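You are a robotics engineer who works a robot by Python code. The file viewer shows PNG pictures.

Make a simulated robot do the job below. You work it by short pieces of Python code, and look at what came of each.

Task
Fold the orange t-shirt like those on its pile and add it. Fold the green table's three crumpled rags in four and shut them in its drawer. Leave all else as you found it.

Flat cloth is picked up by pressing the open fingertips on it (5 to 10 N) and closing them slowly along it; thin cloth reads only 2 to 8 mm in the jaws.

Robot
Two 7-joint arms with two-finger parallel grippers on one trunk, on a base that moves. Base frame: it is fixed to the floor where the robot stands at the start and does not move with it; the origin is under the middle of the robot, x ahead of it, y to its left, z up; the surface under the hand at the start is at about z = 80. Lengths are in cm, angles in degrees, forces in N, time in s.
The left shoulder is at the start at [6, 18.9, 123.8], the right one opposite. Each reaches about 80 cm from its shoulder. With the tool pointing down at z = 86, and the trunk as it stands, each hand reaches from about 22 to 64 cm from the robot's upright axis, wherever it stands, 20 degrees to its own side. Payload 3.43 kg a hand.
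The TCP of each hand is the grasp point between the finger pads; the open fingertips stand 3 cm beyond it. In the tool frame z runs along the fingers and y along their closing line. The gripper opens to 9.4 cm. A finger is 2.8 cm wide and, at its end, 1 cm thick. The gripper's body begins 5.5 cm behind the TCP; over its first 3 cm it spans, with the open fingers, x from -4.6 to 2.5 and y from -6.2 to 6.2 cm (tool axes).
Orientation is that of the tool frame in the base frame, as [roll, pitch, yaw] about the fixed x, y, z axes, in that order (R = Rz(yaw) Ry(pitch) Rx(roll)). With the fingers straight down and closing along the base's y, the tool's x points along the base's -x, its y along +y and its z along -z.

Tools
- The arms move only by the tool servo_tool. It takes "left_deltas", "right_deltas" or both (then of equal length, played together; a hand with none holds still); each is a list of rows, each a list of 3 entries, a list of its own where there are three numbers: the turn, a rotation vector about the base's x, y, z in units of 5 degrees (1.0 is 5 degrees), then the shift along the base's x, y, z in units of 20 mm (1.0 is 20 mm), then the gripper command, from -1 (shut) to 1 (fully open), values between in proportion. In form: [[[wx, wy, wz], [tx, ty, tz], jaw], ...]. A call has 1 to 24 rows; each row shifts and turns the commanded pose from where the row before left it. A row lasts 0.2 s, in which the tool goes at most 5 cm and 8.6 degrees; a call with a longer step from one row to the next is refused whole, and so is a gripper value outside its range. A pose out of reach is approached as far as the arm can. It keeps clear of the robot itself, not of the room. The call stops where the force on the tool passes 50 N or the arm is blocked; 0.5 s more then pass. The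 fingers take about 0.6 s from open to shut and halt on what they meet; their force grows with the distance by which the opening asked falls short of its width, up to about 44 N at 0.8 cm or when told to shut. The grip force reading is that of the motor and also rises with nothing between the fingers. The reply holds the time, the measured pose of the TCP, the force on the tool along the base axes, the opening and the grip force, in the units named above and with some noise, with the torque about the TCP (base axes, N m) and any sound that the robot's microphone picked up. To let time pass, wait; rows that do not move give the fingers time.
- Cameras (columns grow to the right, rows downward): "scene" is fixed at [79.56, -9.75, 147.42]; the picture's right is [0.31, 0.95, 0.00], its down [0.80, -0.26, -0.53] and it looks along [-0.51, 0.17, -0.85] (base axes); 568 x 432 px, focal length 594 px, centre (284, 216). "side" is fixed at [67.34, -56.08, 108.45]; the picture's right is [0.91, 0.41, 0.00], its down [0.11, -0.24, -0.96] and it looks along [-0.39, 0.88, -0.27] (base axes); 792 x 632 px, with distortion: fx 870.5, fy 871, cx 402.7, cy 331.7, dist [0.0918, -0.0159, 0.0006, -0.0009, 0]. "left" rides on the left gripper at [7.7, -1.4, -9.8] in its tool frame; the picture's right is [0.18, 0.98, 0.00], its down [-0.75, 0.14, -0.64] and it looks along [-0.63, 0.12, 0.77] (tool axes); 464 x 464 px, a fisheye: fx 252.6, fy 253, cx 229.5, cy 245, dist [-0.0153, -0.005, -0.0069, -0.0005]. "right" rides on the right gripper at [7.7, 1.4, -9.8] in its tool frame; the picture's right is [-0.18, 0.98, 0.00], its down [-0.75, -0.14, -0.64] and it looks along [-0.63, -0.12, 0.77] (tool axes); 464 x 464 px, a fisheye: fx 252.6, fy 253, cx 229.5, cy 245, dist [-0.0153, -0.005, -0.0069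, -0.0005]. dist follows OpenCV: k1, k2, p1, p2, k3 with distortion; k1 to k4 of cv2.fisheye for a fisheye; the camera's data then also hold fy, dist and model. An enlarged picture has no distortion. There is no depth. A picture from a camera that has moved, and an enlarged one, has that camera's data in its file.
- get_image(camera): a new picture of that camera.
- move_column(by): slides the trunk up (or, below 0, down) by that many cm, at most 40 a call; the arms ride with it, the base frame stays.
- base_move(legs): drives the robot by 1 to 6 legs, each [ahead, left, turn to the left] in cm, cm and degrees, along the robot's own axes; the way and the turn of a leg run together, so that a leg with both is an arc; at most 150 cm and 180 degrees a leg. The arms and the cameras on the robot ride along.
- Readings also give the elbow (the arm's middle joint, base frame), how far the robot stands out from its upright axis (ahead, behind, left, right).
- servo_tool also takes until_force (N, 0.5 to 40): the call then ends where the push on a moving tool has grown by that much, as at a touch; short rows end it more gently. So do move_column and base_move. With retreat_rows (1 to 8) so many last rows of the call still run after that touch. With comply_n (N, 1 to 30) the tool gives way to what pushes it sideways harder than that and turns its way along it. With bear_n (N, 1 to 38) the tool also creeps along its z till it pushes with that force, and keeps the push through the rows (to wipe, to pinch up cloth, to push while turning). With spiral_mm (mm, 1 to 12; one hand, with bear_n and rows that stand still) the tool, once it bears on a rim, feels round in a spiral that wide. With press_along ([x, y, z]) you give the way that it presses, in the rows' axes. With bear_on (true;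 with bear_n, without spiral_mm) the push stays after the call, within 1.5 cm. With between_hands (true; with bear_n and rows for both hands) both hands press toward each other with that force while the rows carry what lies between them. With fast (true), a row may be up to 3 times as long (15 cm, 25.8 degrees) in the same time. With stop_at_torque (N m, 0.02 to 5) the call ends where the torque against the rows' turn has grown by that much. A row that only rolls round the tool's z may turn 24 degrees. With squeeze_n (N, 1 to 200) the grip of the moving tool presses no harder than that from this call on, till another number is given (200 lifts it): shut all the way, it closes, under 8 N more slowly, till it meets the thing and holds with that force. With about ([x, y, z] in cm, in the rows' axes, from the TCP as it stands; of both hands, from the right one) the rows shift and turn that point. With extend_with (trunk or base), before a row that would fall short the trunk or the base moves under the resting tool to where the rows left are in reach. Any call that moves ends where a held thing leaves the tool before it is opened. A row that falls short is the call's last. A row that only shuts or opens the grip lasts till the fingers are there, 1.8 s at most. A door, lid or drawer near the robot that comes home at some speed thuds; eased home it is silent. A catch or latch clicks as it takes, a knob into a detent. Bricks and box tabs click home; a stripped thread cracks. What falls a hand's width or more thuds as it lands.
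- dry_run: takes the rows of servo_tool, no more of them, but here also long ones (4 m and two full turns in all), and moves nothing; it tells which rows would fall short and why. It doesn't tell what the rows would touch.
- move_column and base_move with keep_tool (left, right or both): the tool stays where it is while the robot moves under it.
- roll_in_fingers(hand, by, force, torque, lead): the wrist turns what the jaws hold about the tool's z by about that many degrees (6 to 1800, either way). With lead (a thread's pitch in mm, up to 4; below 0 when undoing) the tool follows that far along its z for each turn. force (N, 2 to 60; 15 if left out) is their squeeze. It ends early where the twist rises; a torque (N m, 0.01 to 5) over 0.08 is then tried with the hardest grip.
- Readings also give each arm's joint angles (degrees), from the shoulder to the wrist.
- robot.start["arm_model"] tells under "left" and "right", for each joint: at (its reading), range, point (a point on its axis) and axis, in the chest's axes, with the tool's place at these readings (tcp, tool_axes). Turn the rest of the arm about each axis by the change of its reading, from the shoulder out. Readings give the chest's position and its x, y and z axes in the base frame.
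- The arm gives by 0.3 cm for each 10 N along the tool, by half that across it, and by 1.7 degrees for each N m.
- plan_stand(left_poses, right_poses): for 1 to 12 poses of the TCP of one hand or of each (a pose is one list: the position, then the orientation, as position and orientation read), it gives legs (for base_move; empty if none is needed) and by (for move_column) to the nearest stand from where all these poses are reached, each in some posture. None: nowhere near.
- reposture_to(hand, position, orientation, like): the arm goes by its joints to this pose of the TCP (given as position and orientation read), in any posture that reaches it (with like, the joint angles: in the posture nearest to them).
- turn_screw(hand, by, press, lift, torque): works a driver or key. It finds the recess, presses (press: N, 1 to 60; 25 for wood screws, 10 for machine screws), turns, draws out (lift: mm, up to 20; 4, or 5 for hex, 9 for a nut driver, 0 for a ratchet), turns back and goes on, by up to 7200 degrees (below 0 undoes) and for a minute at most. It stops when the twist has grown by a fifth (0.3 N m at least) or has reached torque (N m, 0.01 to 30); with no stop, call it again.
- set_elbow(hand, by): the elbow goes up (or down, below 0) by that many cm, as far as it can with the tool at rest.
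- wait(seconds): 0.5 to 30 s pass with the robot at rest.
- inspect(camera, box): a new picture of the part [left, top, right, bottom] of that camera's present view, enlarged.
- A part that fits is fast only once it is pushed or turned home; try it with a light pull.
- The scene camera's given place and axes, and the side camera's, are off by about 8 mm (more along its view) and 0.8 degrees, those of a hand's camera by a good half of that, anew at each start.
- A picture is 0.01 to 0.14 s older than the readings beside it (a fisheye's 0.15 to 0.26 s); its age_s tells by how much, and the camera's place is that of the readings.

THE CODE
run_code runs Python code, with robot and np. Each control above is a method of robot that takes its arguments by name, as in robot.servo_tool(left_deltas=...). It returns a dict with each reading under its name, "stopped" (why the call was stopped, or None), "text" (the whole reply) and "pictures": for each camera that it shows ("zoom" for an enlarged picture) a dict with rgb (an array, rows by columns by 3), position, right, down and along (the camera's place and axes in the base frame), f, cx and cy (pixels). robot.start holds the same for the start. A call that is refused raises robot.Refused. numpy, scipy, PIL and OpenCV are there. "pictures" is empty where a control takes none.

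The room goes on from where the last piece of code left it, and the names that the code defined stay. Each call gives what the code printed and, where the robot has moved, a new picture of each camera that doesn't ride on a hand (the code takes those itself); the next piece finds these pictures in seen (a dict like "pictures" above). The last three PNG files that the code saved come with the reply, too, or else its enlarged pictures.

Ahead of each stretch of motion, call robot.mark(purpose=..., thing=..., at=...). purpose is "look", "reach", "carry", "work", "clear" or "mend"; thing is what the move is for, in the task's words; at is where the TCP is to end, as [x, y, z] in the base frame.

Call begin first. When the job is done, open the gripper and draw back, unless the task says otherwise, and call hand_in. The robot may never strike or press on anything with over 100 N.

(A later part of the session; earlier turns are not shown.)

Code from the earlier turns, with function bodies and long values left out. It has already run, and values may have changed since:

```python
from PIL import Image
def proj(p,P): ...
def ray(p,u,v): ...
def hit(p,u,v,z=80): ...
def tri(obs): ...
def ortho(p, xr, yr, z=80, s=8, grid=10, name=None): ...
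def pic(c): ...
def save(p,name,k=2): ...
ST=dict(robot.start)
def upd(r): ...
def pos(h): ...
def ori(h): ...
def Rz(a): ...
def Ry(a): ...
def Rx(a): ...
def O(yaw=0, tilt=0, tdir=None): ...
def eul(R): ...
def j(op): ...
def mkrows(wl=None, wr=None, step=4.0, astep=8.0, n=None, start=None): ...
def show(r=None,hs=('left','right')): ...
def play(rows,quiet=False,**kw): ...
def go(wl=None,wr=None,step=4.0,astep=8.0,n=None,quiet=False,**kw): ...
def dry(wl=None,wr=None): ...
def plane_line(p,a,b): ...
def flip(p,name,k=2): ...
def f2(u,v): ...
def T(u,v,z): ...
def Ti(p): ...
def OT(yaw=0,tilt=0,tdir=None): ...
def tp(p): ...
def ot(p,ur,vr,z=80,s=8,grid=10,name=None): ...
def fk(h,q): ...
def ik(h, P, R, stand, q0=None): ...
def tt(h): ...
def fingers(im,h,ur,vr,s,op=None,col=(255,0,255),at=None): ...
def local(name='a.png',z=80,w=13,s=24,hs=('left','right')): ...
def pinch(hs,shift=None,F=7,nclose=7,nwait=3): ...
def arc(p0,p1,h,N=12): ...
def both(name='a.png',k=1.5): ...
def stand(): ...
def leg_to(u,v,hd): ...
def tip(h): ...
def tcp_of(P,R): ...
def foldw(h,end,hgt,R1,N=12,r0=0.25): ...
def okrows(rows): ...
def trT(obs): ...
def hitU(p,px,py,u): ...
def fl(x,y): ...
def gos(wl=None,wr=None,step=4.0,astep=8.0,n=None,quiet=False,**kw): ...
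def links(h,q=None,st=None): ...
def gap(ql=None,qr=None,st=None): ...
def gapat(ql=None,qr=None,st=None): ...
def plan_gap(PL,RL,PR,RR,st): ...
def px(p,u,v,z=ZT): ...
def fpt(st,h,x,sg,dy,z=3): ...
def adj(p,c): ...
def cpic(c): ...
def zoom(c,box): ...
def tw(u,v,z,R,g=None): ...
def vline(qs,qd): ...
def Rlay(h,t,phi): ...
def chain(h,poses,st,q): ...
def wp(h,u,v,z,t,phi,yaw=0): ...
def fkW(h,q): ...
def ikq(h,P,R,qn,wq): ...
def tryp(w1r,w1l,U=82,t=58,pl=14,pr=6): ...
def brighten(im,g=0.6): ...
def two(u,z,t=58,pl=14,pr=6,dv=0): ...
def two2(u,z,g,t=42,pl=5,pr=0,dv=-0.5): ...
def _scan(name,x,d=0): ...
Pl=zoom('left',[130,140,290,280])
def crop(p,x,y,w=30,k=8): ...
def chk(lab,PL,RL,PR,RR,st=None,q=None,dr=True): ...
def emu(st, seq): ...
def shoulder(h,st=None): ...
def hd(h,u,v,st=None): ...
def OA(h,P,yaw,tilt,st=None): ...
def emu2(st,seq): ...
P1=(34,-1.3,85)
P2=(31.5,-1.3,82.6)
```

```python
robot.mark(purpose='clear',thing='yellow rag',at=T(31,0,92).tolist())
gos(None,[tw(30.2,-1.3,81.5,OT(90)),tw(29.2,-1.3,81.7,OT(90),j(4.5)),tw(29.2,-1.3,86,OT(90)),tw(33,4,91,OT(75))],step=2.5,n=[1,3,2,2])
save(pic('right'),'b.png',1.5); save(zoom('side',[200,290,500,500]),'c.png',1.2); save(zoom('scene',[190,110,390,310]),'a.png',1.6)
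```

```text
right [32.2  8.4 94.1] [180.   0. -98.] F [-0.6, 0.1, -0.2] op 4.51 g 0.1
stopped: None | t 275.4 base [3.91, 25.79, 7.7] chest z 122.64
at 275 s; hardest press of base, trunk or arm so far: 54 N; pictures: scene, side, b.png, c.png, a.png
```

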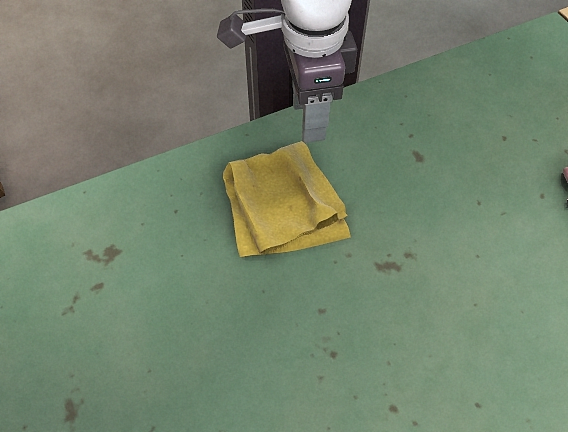

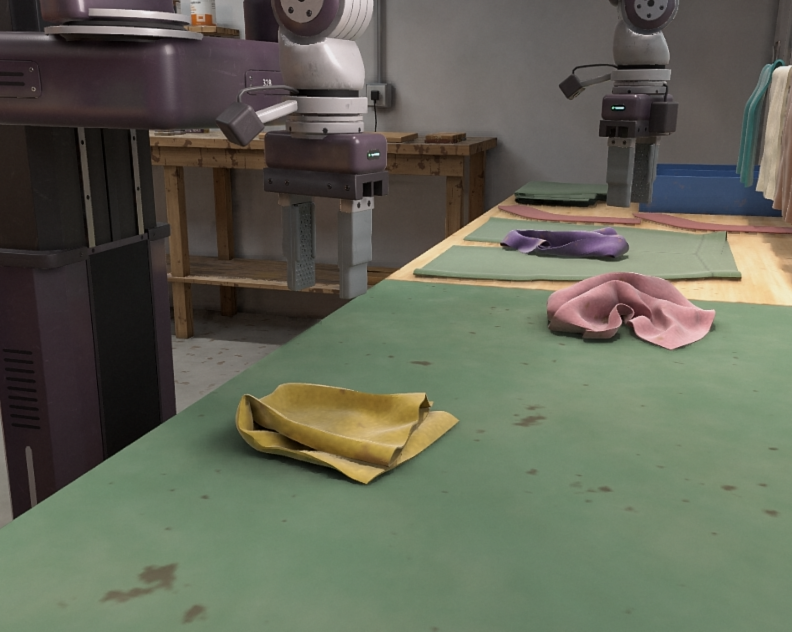

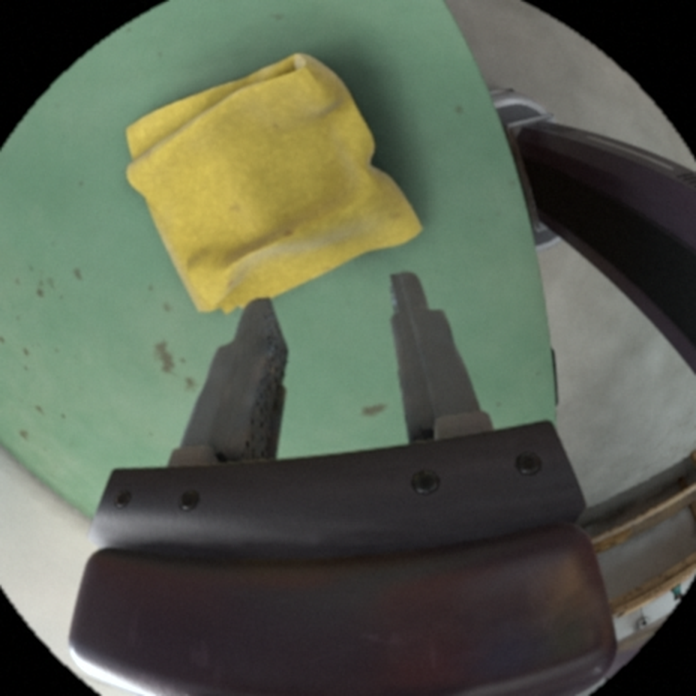

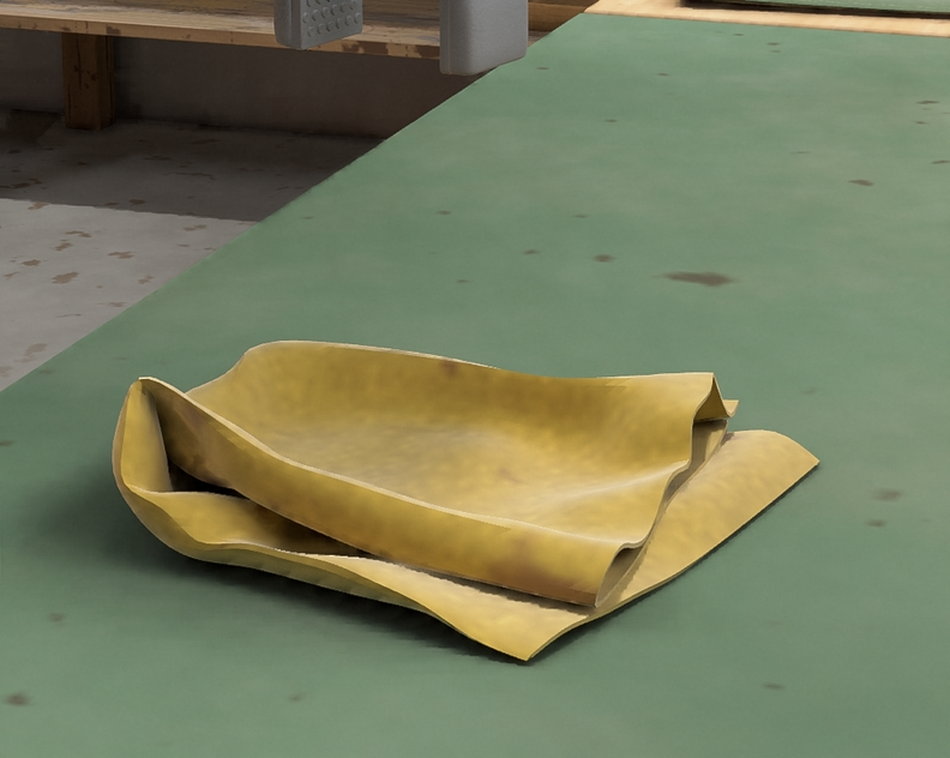

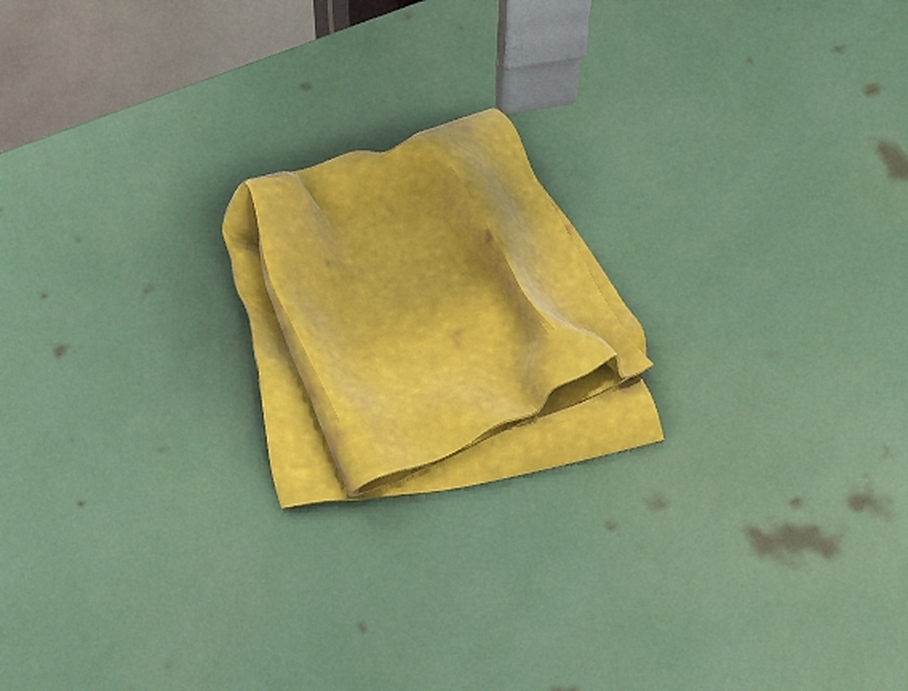

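```python
zs=zoom('scene',[190,110,390,310]); zd=zoom('side',[200,290,500,500])
for nm,a,b in (('crease tube top',(247,182),(143,378)),('low tube corner',(282,508),(528,660)),('top tube corner',(350,495),(597,603)),('C',(663,439),(819,462)),('A ridge',(615,356),(713,373)),('A/D tip',(652,364),(738,402)),('crease open',(495,110),(265,343))):
    print(nm,trT([(zs,a[0]/1.6,a[1]/1.6),(zd,b[0]/1.2,b[1]/1.2)]))
Image.fromarray(ot(zs,(24,50),(-14,12),z=81.2,s=32,grid=2)).save('a.png')
pl=pic('left'); Pl2=zoom('left',[60,60,290,260]); Image.fromarray(ot(Pl2,(44,72),(28,58),z=80.6,s=30,grid=2)).save('b.png'); Image.fromarray(ot(Pl,(44,72),(28,58),z=80.6,s=30,grid=2)).save('c.png')
```

```text
crease tube top (array([29.7, -6.1, 84.6]), array([0.01, 0.01]))
low tube corner (array([41.2, -9.9, 80.2]), array([0.02, 0.02]))
top tube corner (array([42.1, -7.4, 80.7]), array([0.04, 0.04]))
C (array([44.8,  4.5, 80.1]), array([0.01, 0.01]))
A ridge (array([42. ,  3.7, 82.7]), array([0.04, 0.04]))
A/D tip (array([42.2,  5.3, 81.3]), array([0.01, 0.01]))
crease open (array([28. ,  5.4, 81.4]), array([0.28, 0.28]))
at 275 s; hardest press of base, trunk or arm so far: 54 N; pictures: a.png, b.png, c.png
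```

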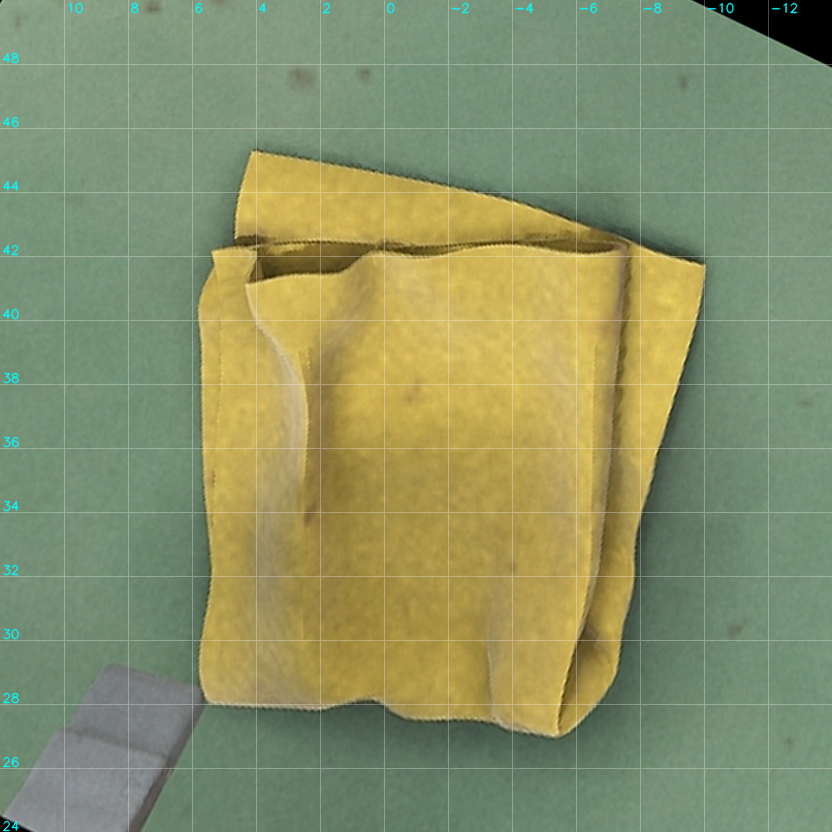

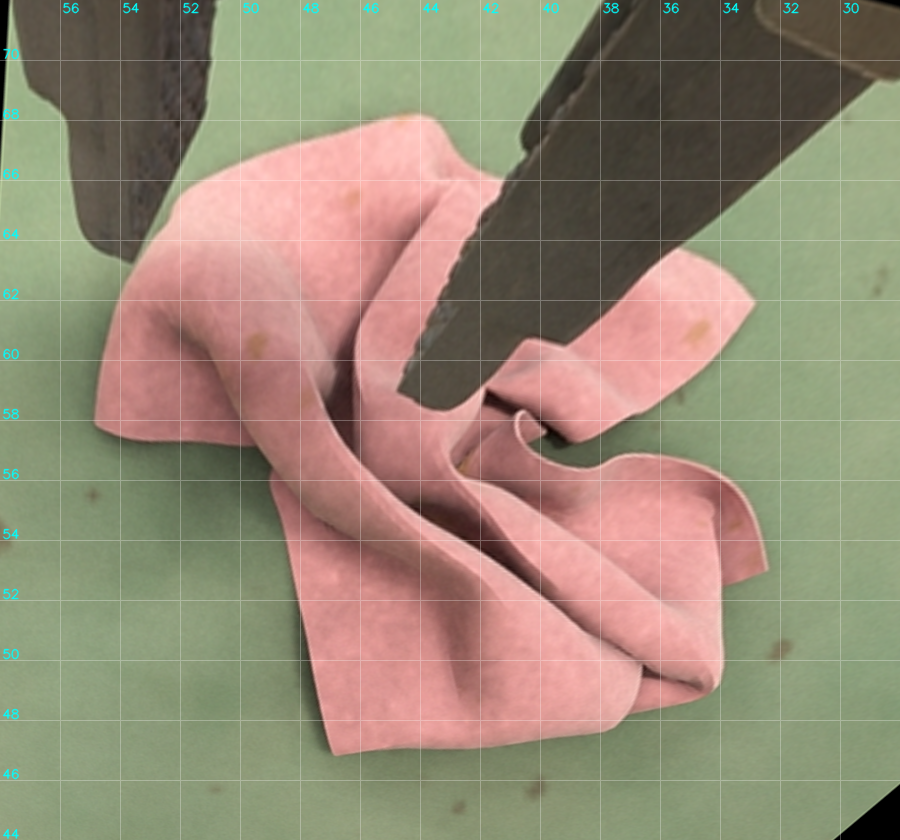

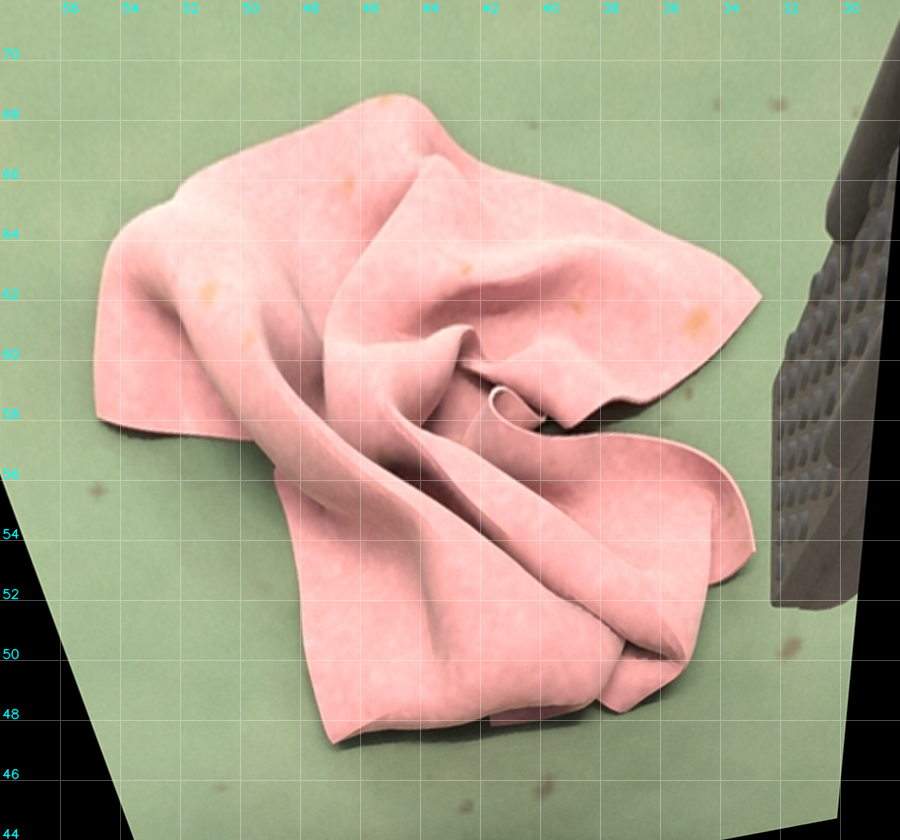

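```python
g1=(60.85,36.0); R1p=OT(45,6,45)
R2p=OT(0,5,-90)   # outer (left) finger lower
print(tcp_of(T(0,0,0),R2p), R2p.apply([0,1,0]))
robot.mark(purpose='reach',thing='pink rag',at=T(*g1,89).tolist())
gos([tw(58,53,92,OT(-8),j(2)),tw(59.2,53.6,86.5,OT(0),j(1.0))],[tw(48,22,92,OT(58,3,40)),tw(*g1,86.5,R1p,j(4.6))],step=4.2,astep=8.4)
print(gap()); local('a.png',z=80.6,w=9,s=36); both('b.png')
```

```text
[-0.03412832  0.25923034  2.98858409] [-0.1300295   0.98767211 -0.08715574]
right hand would fall short: row 5, 6, 7, 8, 9, 10, 11 (row 5: joint 5 at its end (1 is at the shoulder); short by 1.3 cm and 1.0 degrees; another posture of the arm reaches the last pose; with extend_with the robot looks for a place from which the rows are in reach)
Traceback (most recent call last):
  File "code122", line 5, in <module>
    gos([tw(58,53,92,OT(-8),j(2)),tw(59.2,53.6,86.5,OT(0),j(1.0))],[tw(48,22,92,OT(58,3,40)),tw(*g1,86.5,R1p,j(4.6))],step=4.2,astep=8.4)
    ~~~^^^^^^^^^^^^^^^^^^^^^^^^^^^^^^^^^^^^^^^^^^^^^^^^^^^^^^^^^^^^^^^^^^^^^^^^^^^^^^^^^^^^^^^^^^^^^^^^^^^^^^^^^^^^^^^^^^^^^^^^^^^^^^^^^^
  File "code42", line 5, in gos
    if not okrows(rows): raise RuntimeError('out of reach; not moved')
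                         ^^^^^^^^^^^^^^^^^^^^^^^^^^^^^^^^^^^^^^^^^^^^^
RuntimeError: out of reach; not moved
at 275 s; hardest press of base, trunk or arm so far: 54 N; pictures: scene, side
```

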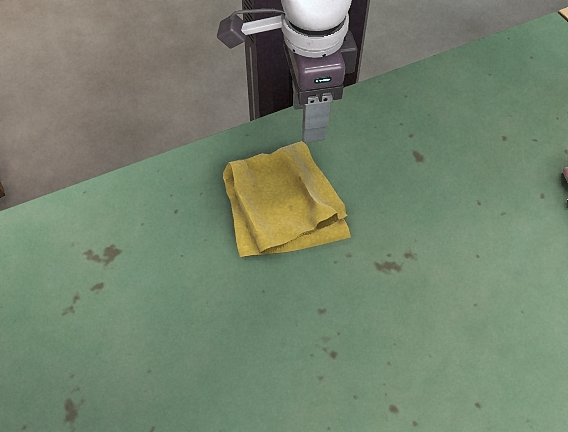

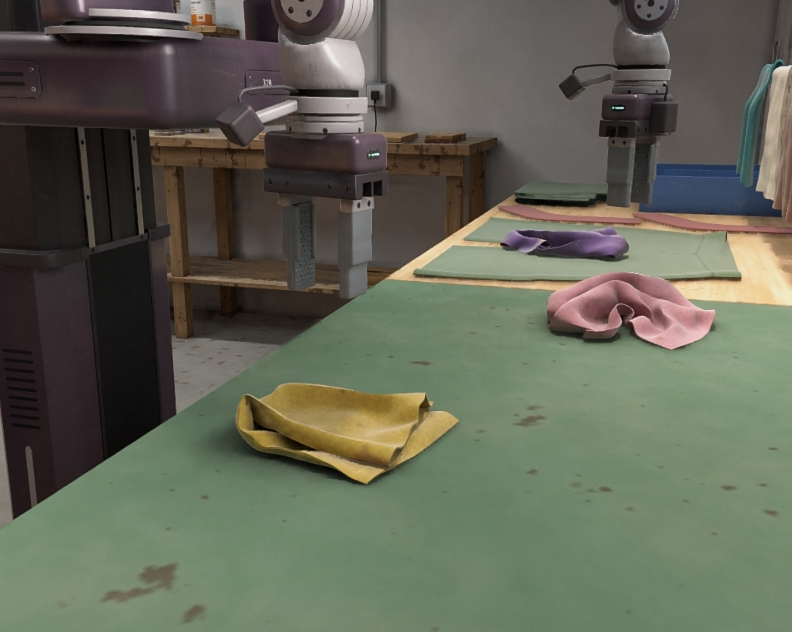

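```python
R1p=OT(45,6,38)
gos([tw(58,53,92,OT(-8),j(2)),tw(59.2,53.6,86.5,OT(0),j(1.0))],[tw(50,24,92,OT(56)),tw(*g1,86.5,R1p,j(4.6))],step=4.2,astep=8.4)
print(gap(),ST['right_joint angles'],ST['left_joint angles']); local('a.png',z=80.6,w=9,s=36); both('b.png')
```

```text
left [51.6 60.9 89.5] [-180.    0. -172.] F [-0.8, 0.0, -0.1] op 1.04 g 0.2
right [55.3 43.5 89.4] [-179.    6. -127.] F [-0.3, 0.0, 0.0] op 4.51 g 0.0
stopped: None | t 278.4 base [3.91, 25.79, 7.7] chest z 122.34
17.8 [-32.0, 71.7, 10.3, 51.6, 0.8, 40.4, -13.7] [12.0, 52.4, 28.8, 66.2, 0.8, 32.3, -12.3]
at 278 s; hardest press of base, trunk or arm so far: 54 N; pictures: scene, side, a.png, b.png
```

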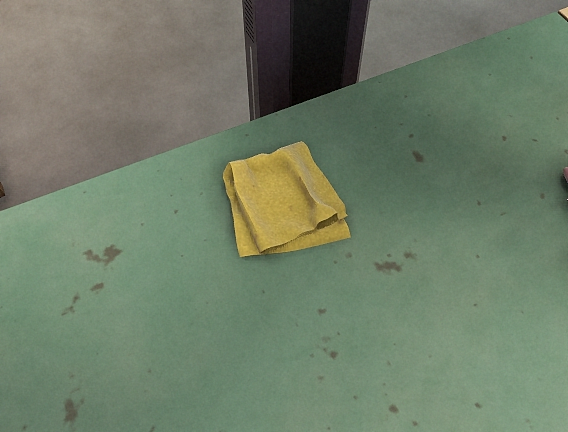

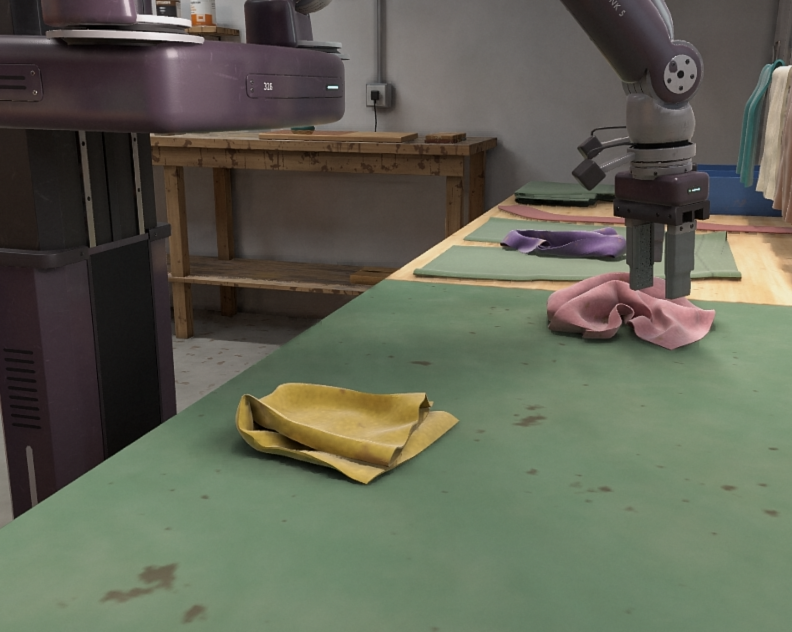

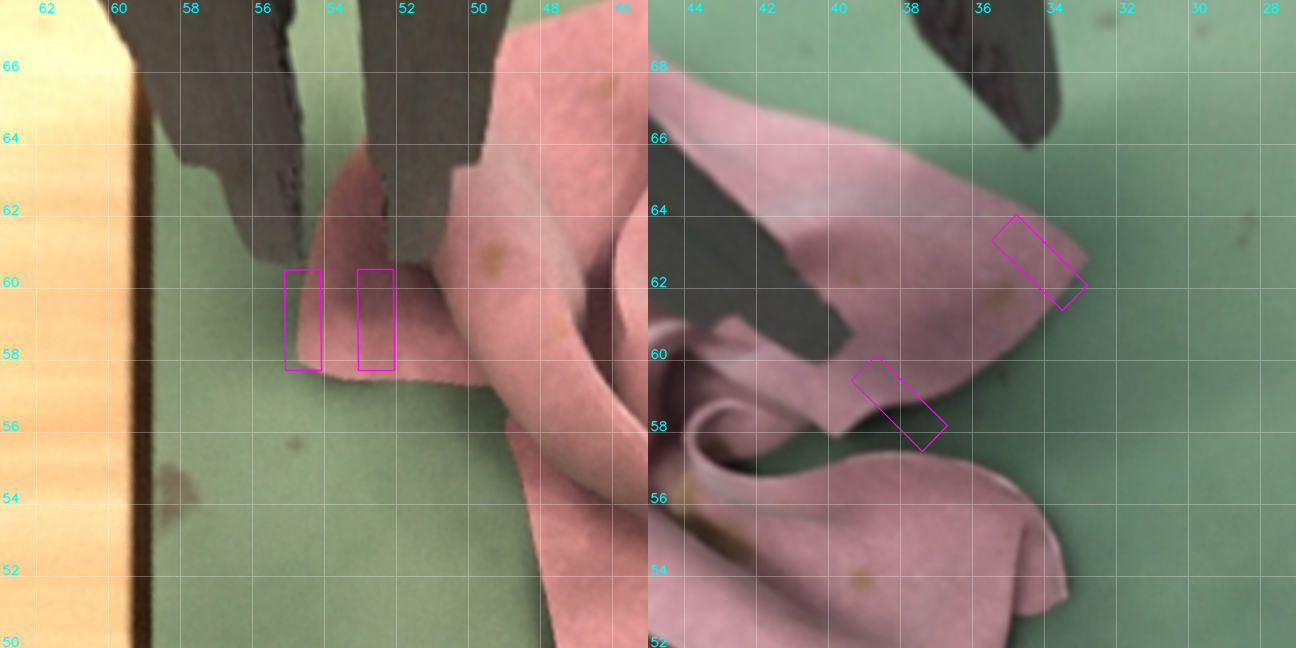

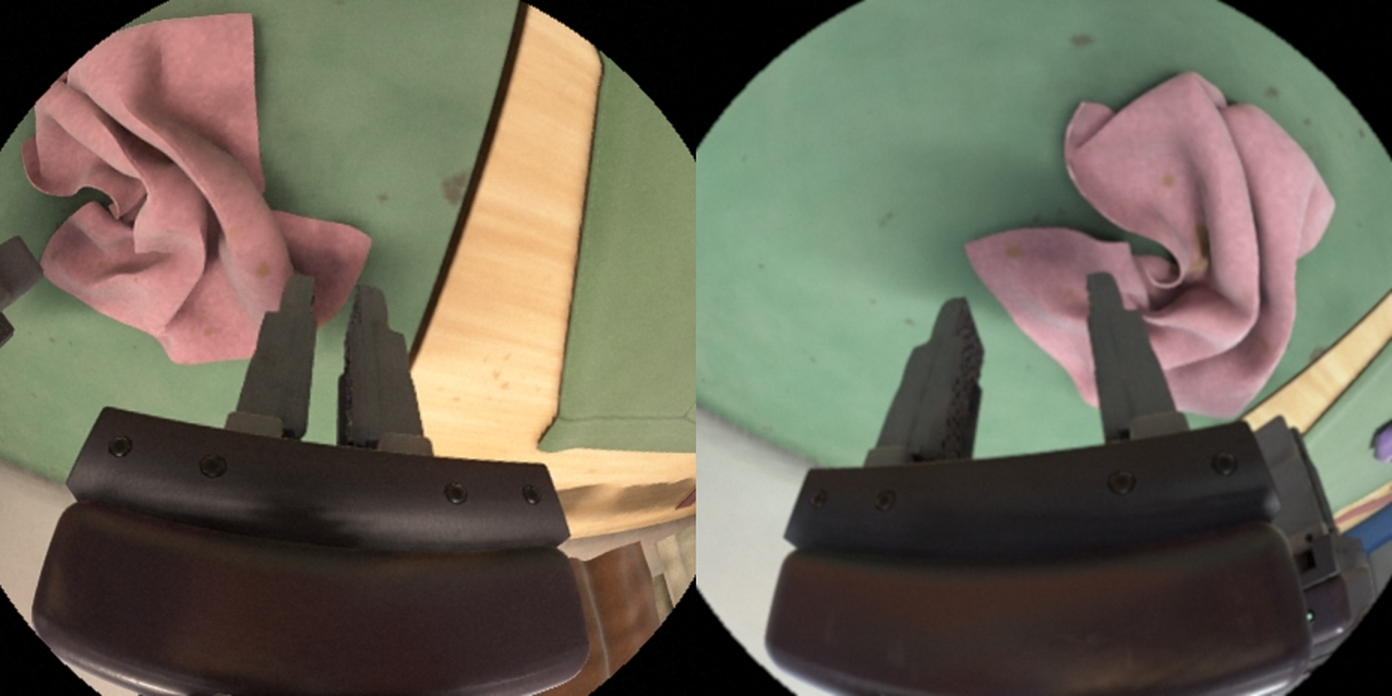

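```python
g1=(61.3,36.8)
gos([tw(59.2,53.3,80.55,R2p)],[tw(*g1,80.6,R1p)],step=2.2,quiet=True)
ydir=R2p.apply([0,1,0]); n=4
rowsL=[[[0,0,0],[0,0,0],j(1.0)]]+[[[0,0,0],(-ydir*1.8/n/2).tolist(),j(1.0+3.6*(k+1)/n)] for k in range(n)]
r=play({'left':rowsL},bear_n=3,quiet=True)
P=Ti(tip('left')); gos([tw(P[0],P[1],P[2]-0.15,OT(0))],None,quiet=False)
local('a.png',z=80.6,w=9,s=36); both('b.png')
```

```text
left [52.  58.8 83.5] [ 180.   -0. -172.] F [-1.1, 0.0, 2.1] op 4.62 g 0.1
stopped: None | t 281.5 base [3.91, 25.79, 7.7] chest z 122.34
at 282 s; hardest press of base, trunk or arm so far: 54 N; pictures: scene, side, a.png, b.png
```

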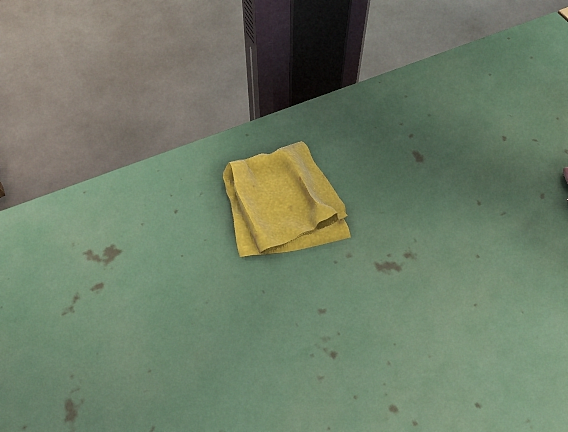

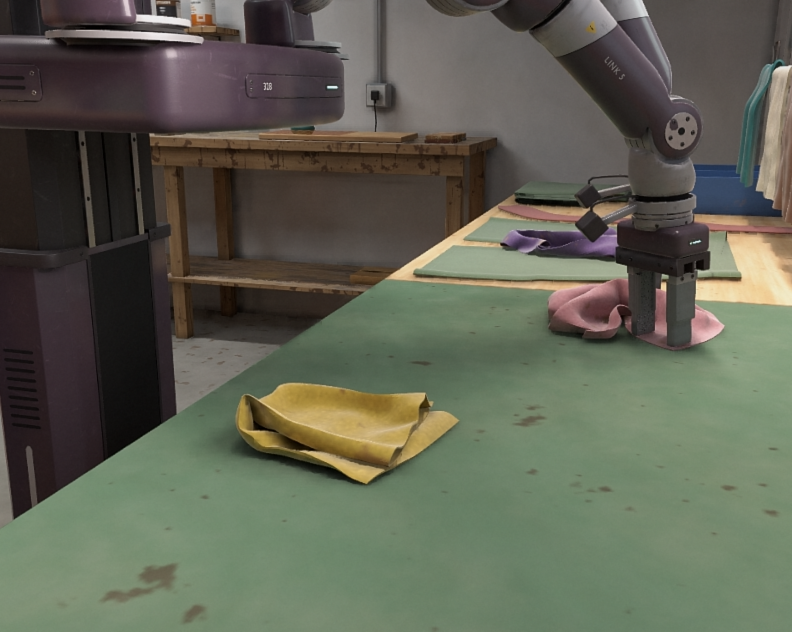

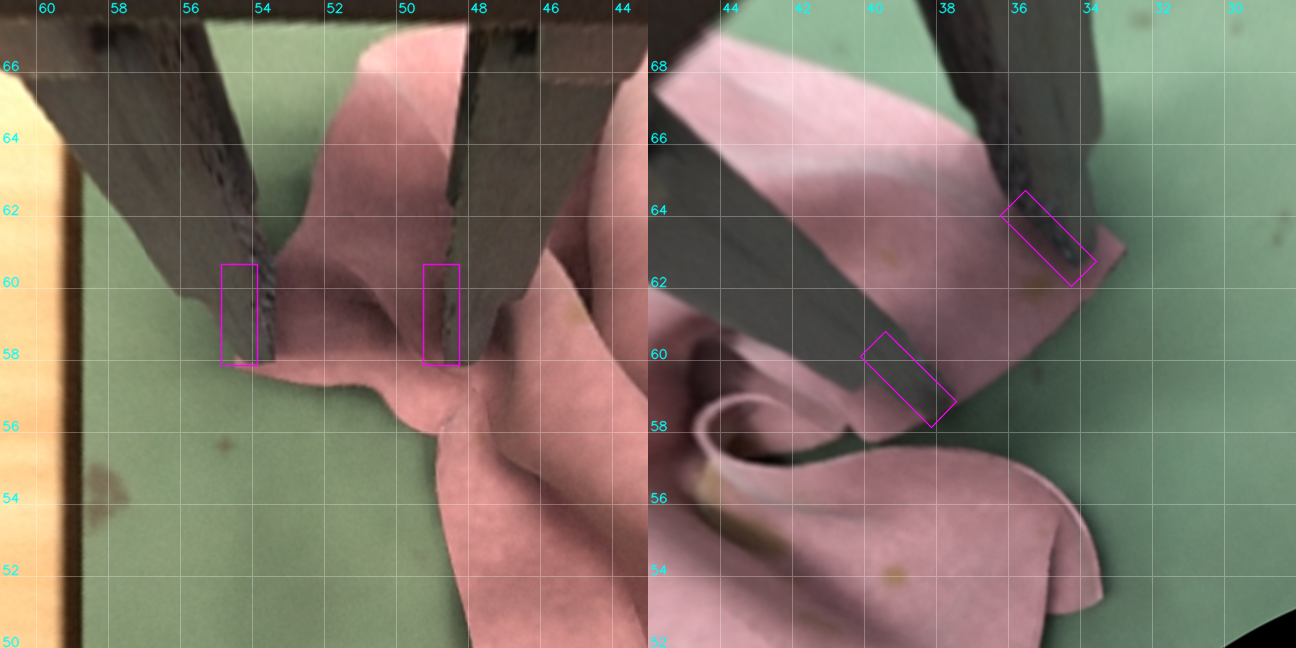

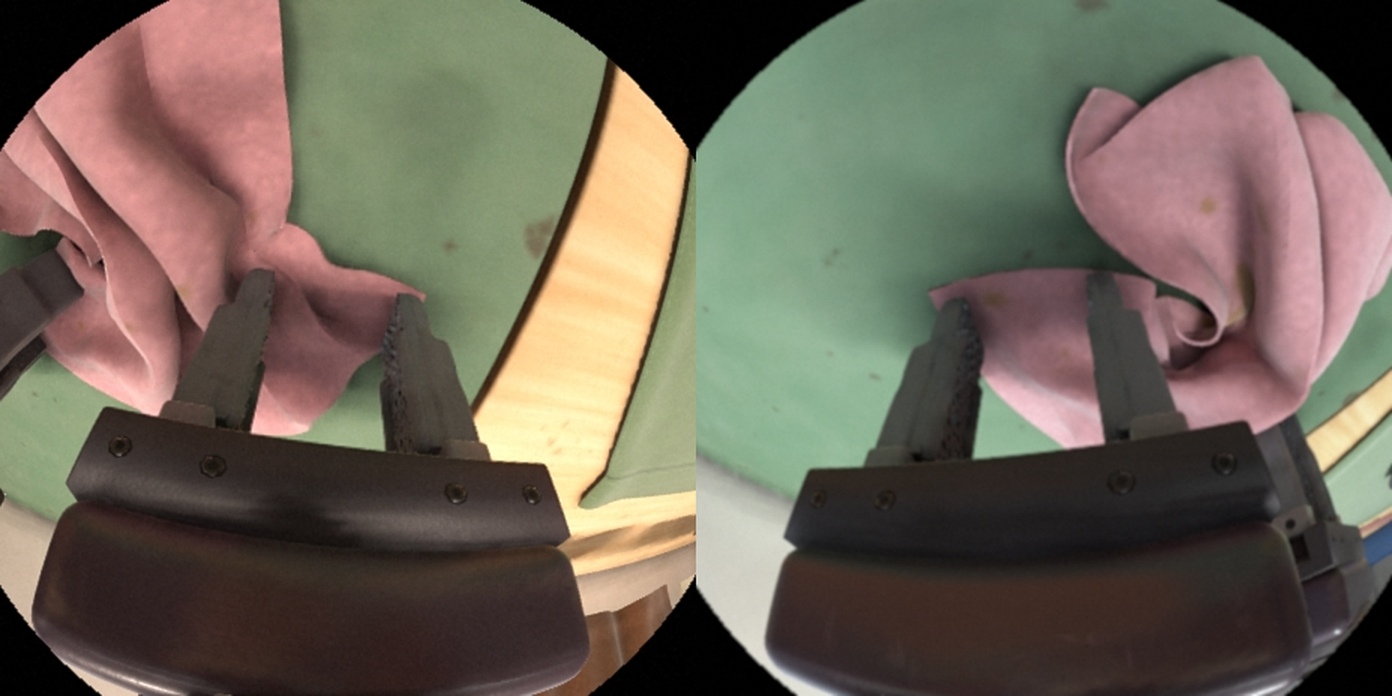

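```python
save(zoom('left',[140,110,300,270]),'a.png',2.2)
```

```text
at 282 s; hardest press of base, trunk or arm so far: 54 N; pictures: a.png
```

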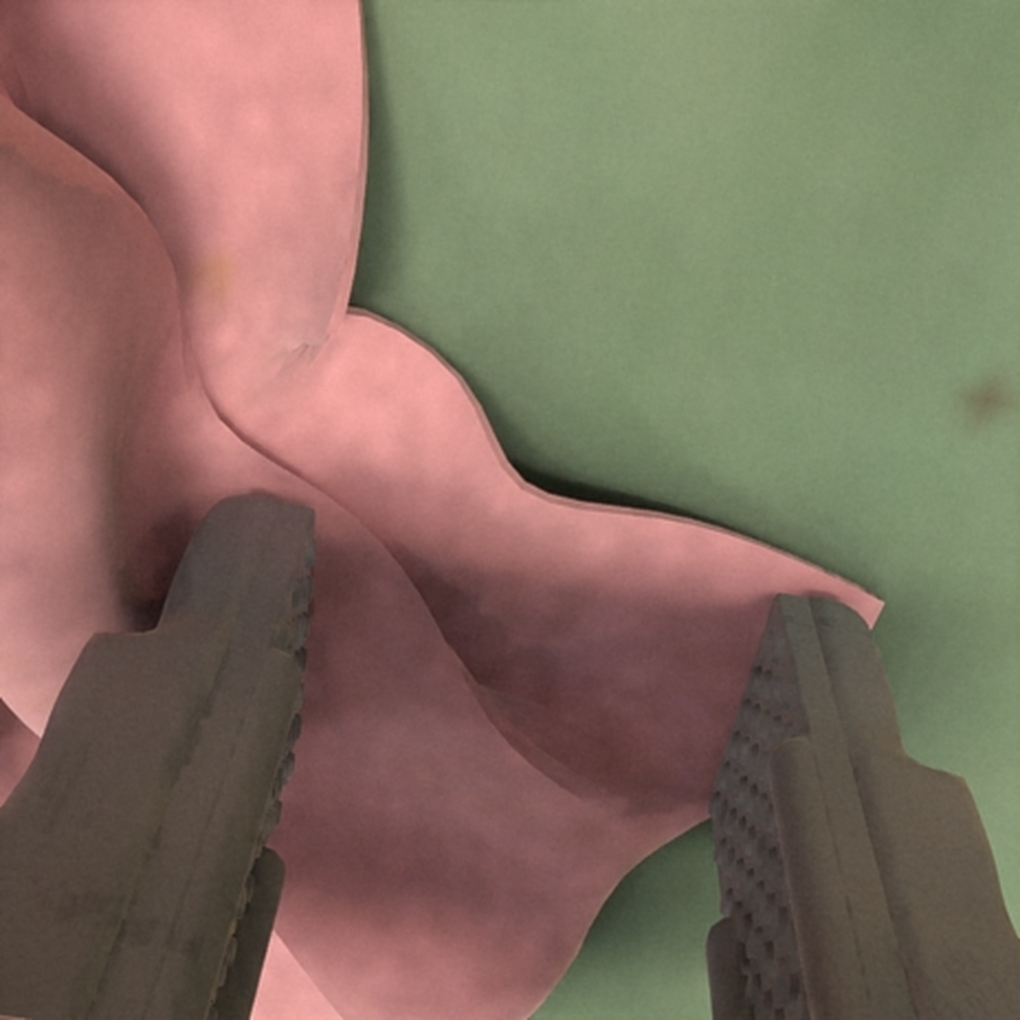

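```python
robot.mark(purpose='mend',thing='pink rag',at=(pos('left')+T(0,-2,0)).tolist())
n=5; d=T(0,-1,0)
rowsL=[[[0,0,0],(d*2.0/n/2).tolist(),j(4.6+4.0*(k+1)/n)] for k in range(n)]
r=play({'left':rowsL},bear_n=3)
save(zoom('left',[110,100,330,280]),'b.png',2.2); local('a.png',z=80.6,w=10,s=36,hs=('left',))
```

```text
left [52.3 56.9 83.4] [-180.   -0. -172.] F [-1.4, 0.9, 2.6] op 8.58 g 0.1
stopped: None | t 282.9 base [3.91, 25.79, 7.7] chest z 122.34
at 283 s; hardest press of base, trunk or arm so far: 54 N; pictures: scene, side, b.png, a.png
```

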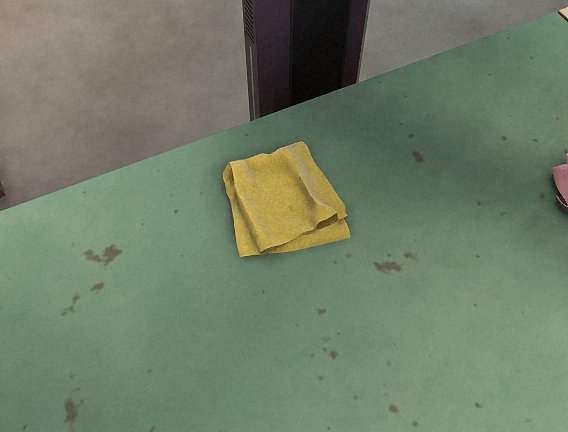

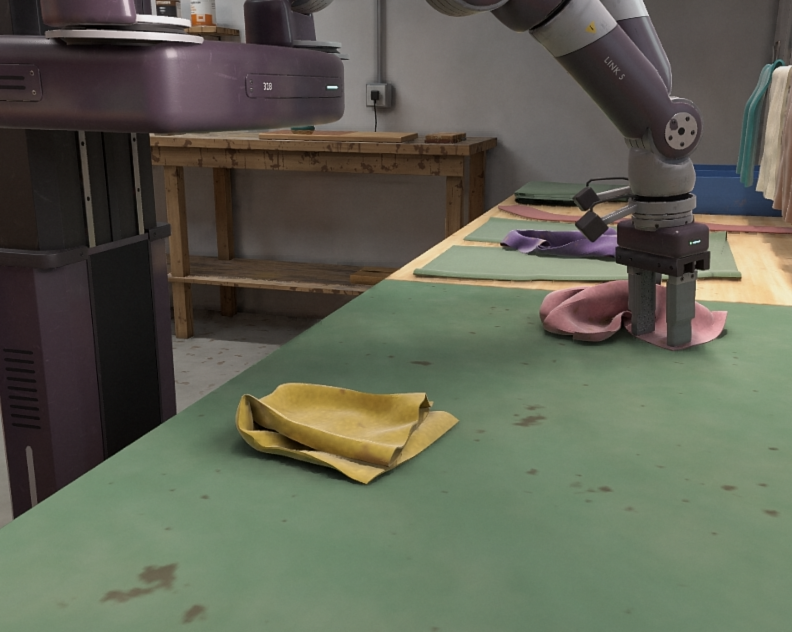

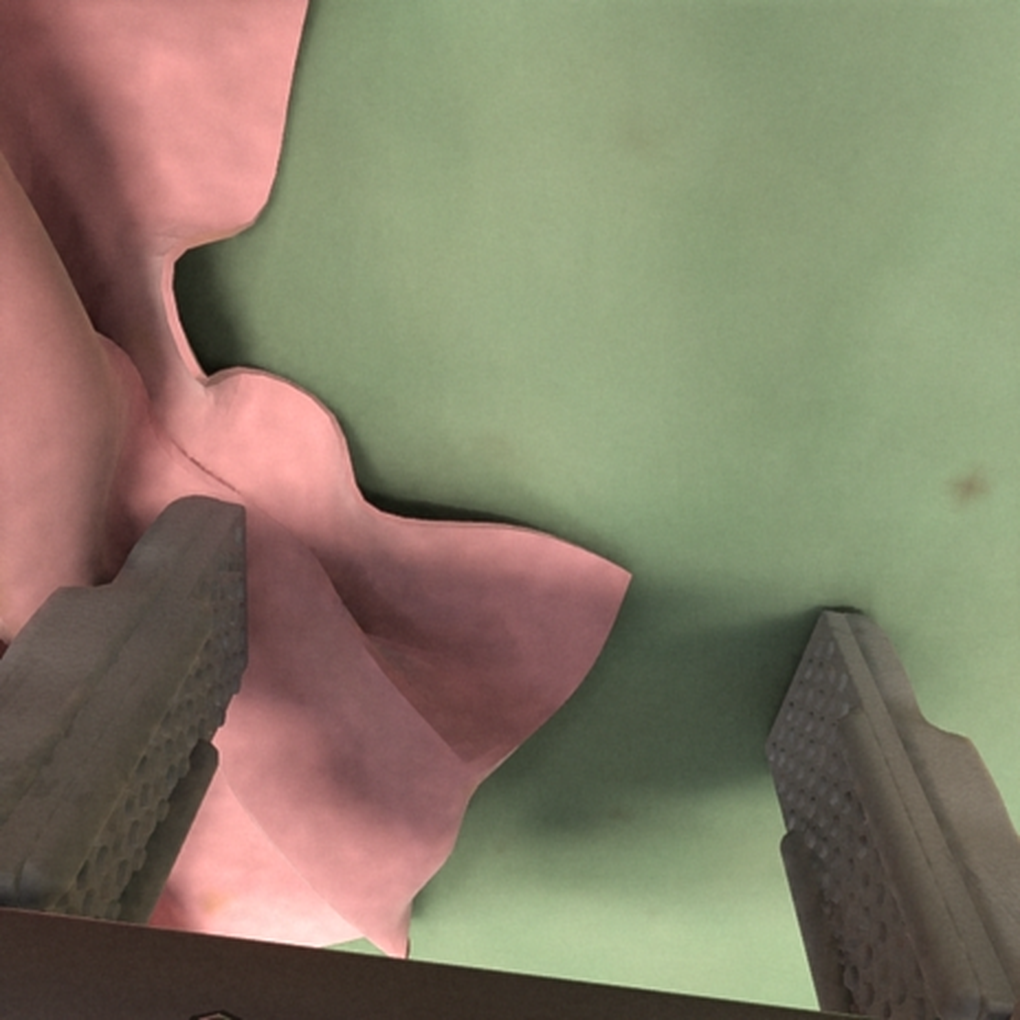

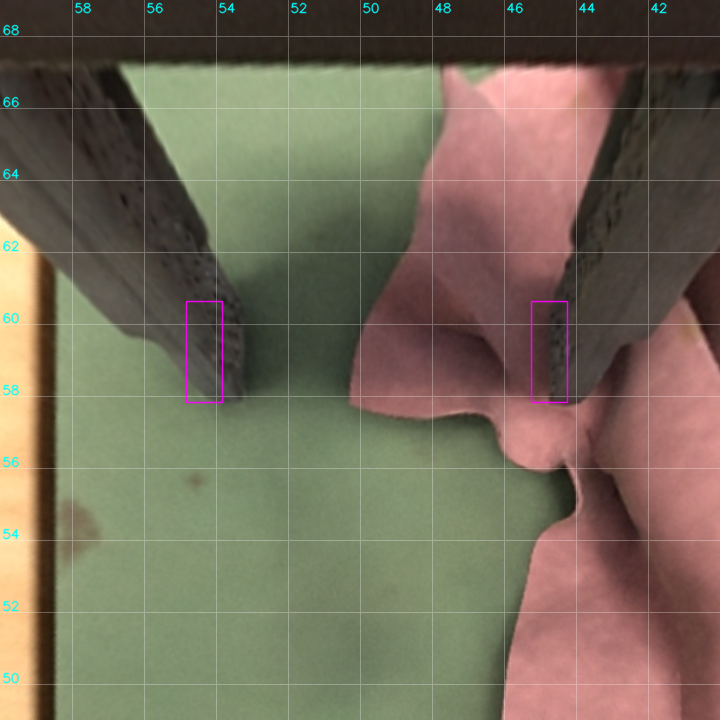

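```python
robot.mark(purpose='mend',thing='pink rag',at=T(58.3,49.6,83.5).tolist())
gos([tw(59.0,50.5,83,OT(0),j(7.0)),tw(58.4,51.0,84.5,OT(0),j(2.0)),tw(58.3,49.8,82.5,OT(0),-1.),tw(58.3,49.7,80.5,OT(0))],None,step=2.2,quiet=True)
robot.mark(purpose='reach',thing='pink rag',at=pos('right').tolist())
r=pinch(['left','right'],F=7,nclose=6,nwait=2)
local('a.png',z=80.6,w=9,s=36); both('b.png')
```

```text
left [51.3 56.9 83.4] [ 180.    0. -172.] F [-0.5, -0.6, 7.1] op 0.0 g 34.1
right [55.9 44.3 84.1] [-179.    6. -127.] F [-0.1, 0.9, 7.9] op 0.3 g 13.7
stopped: None | t 287.1 base [3.91, 25.79, 7.7] chest z 122.34
at 287 s; hardest press of base, trunk or arm so far: 54 N; pictures: scene, side, a.png, b.png
```

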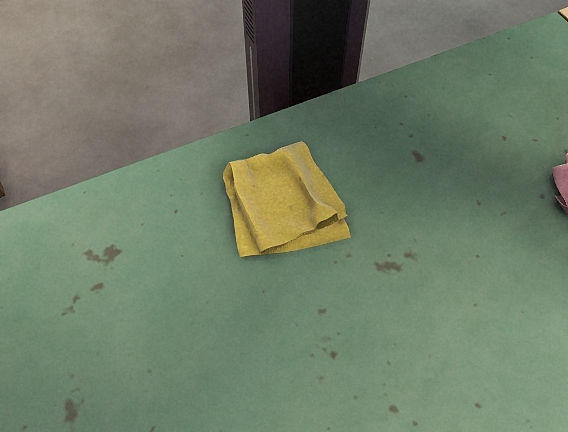

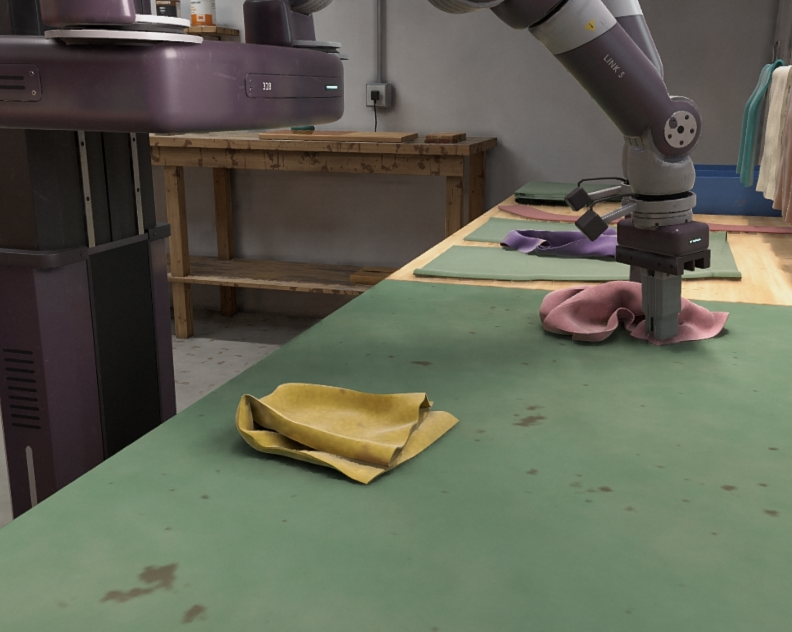

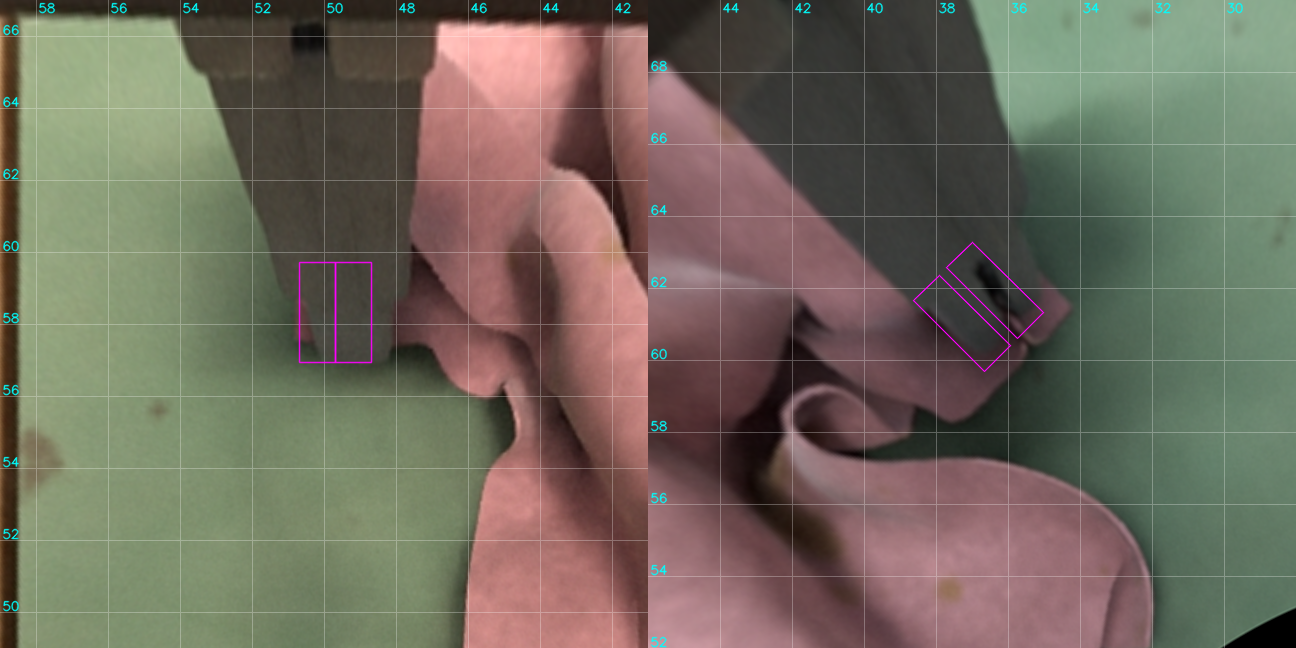

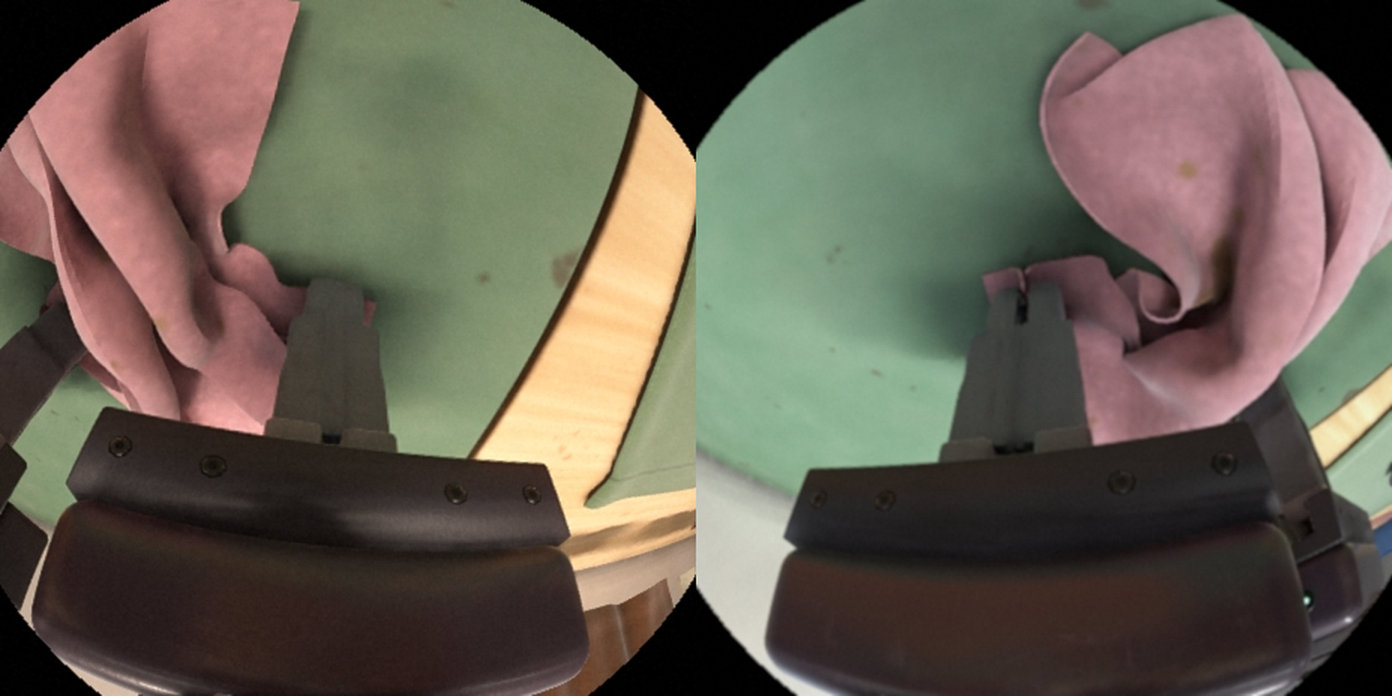

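```python
robot.mark(purpose='work',thing='pink rag',at=T(62.5,25.8,87).tolist())
PL0=pos('left')-[0,0,0.1]
gos([(PL0,OT(-12)),(PL0,OT(-55))],[tw(61.8,34.5,83.5,OT(52,6,35)),tw(62.5,25.8,84,OT(85,3,25))],step=2.0,astep=8)
local('a.png',z=80.6,w=11,s=30); both('b.png')
```

```text
left [51.4 56.9 83.4] [180.   0. 132.] F [0.2, 0.2, 9.5] op 0.0 g 33.9
right [58.3 33.5 86.7] [-178.    2.  -88.] F [-0.4, 0.0, -0.4] op 0.3 g 13.2
stopped: None | t 289.2 base [3.91, 25.79, 7.7] chest z 122.34
at 290 s; hardest press of base, trunk or arm so far: 54 N; pictures: scene, side, a.png, b.png
```

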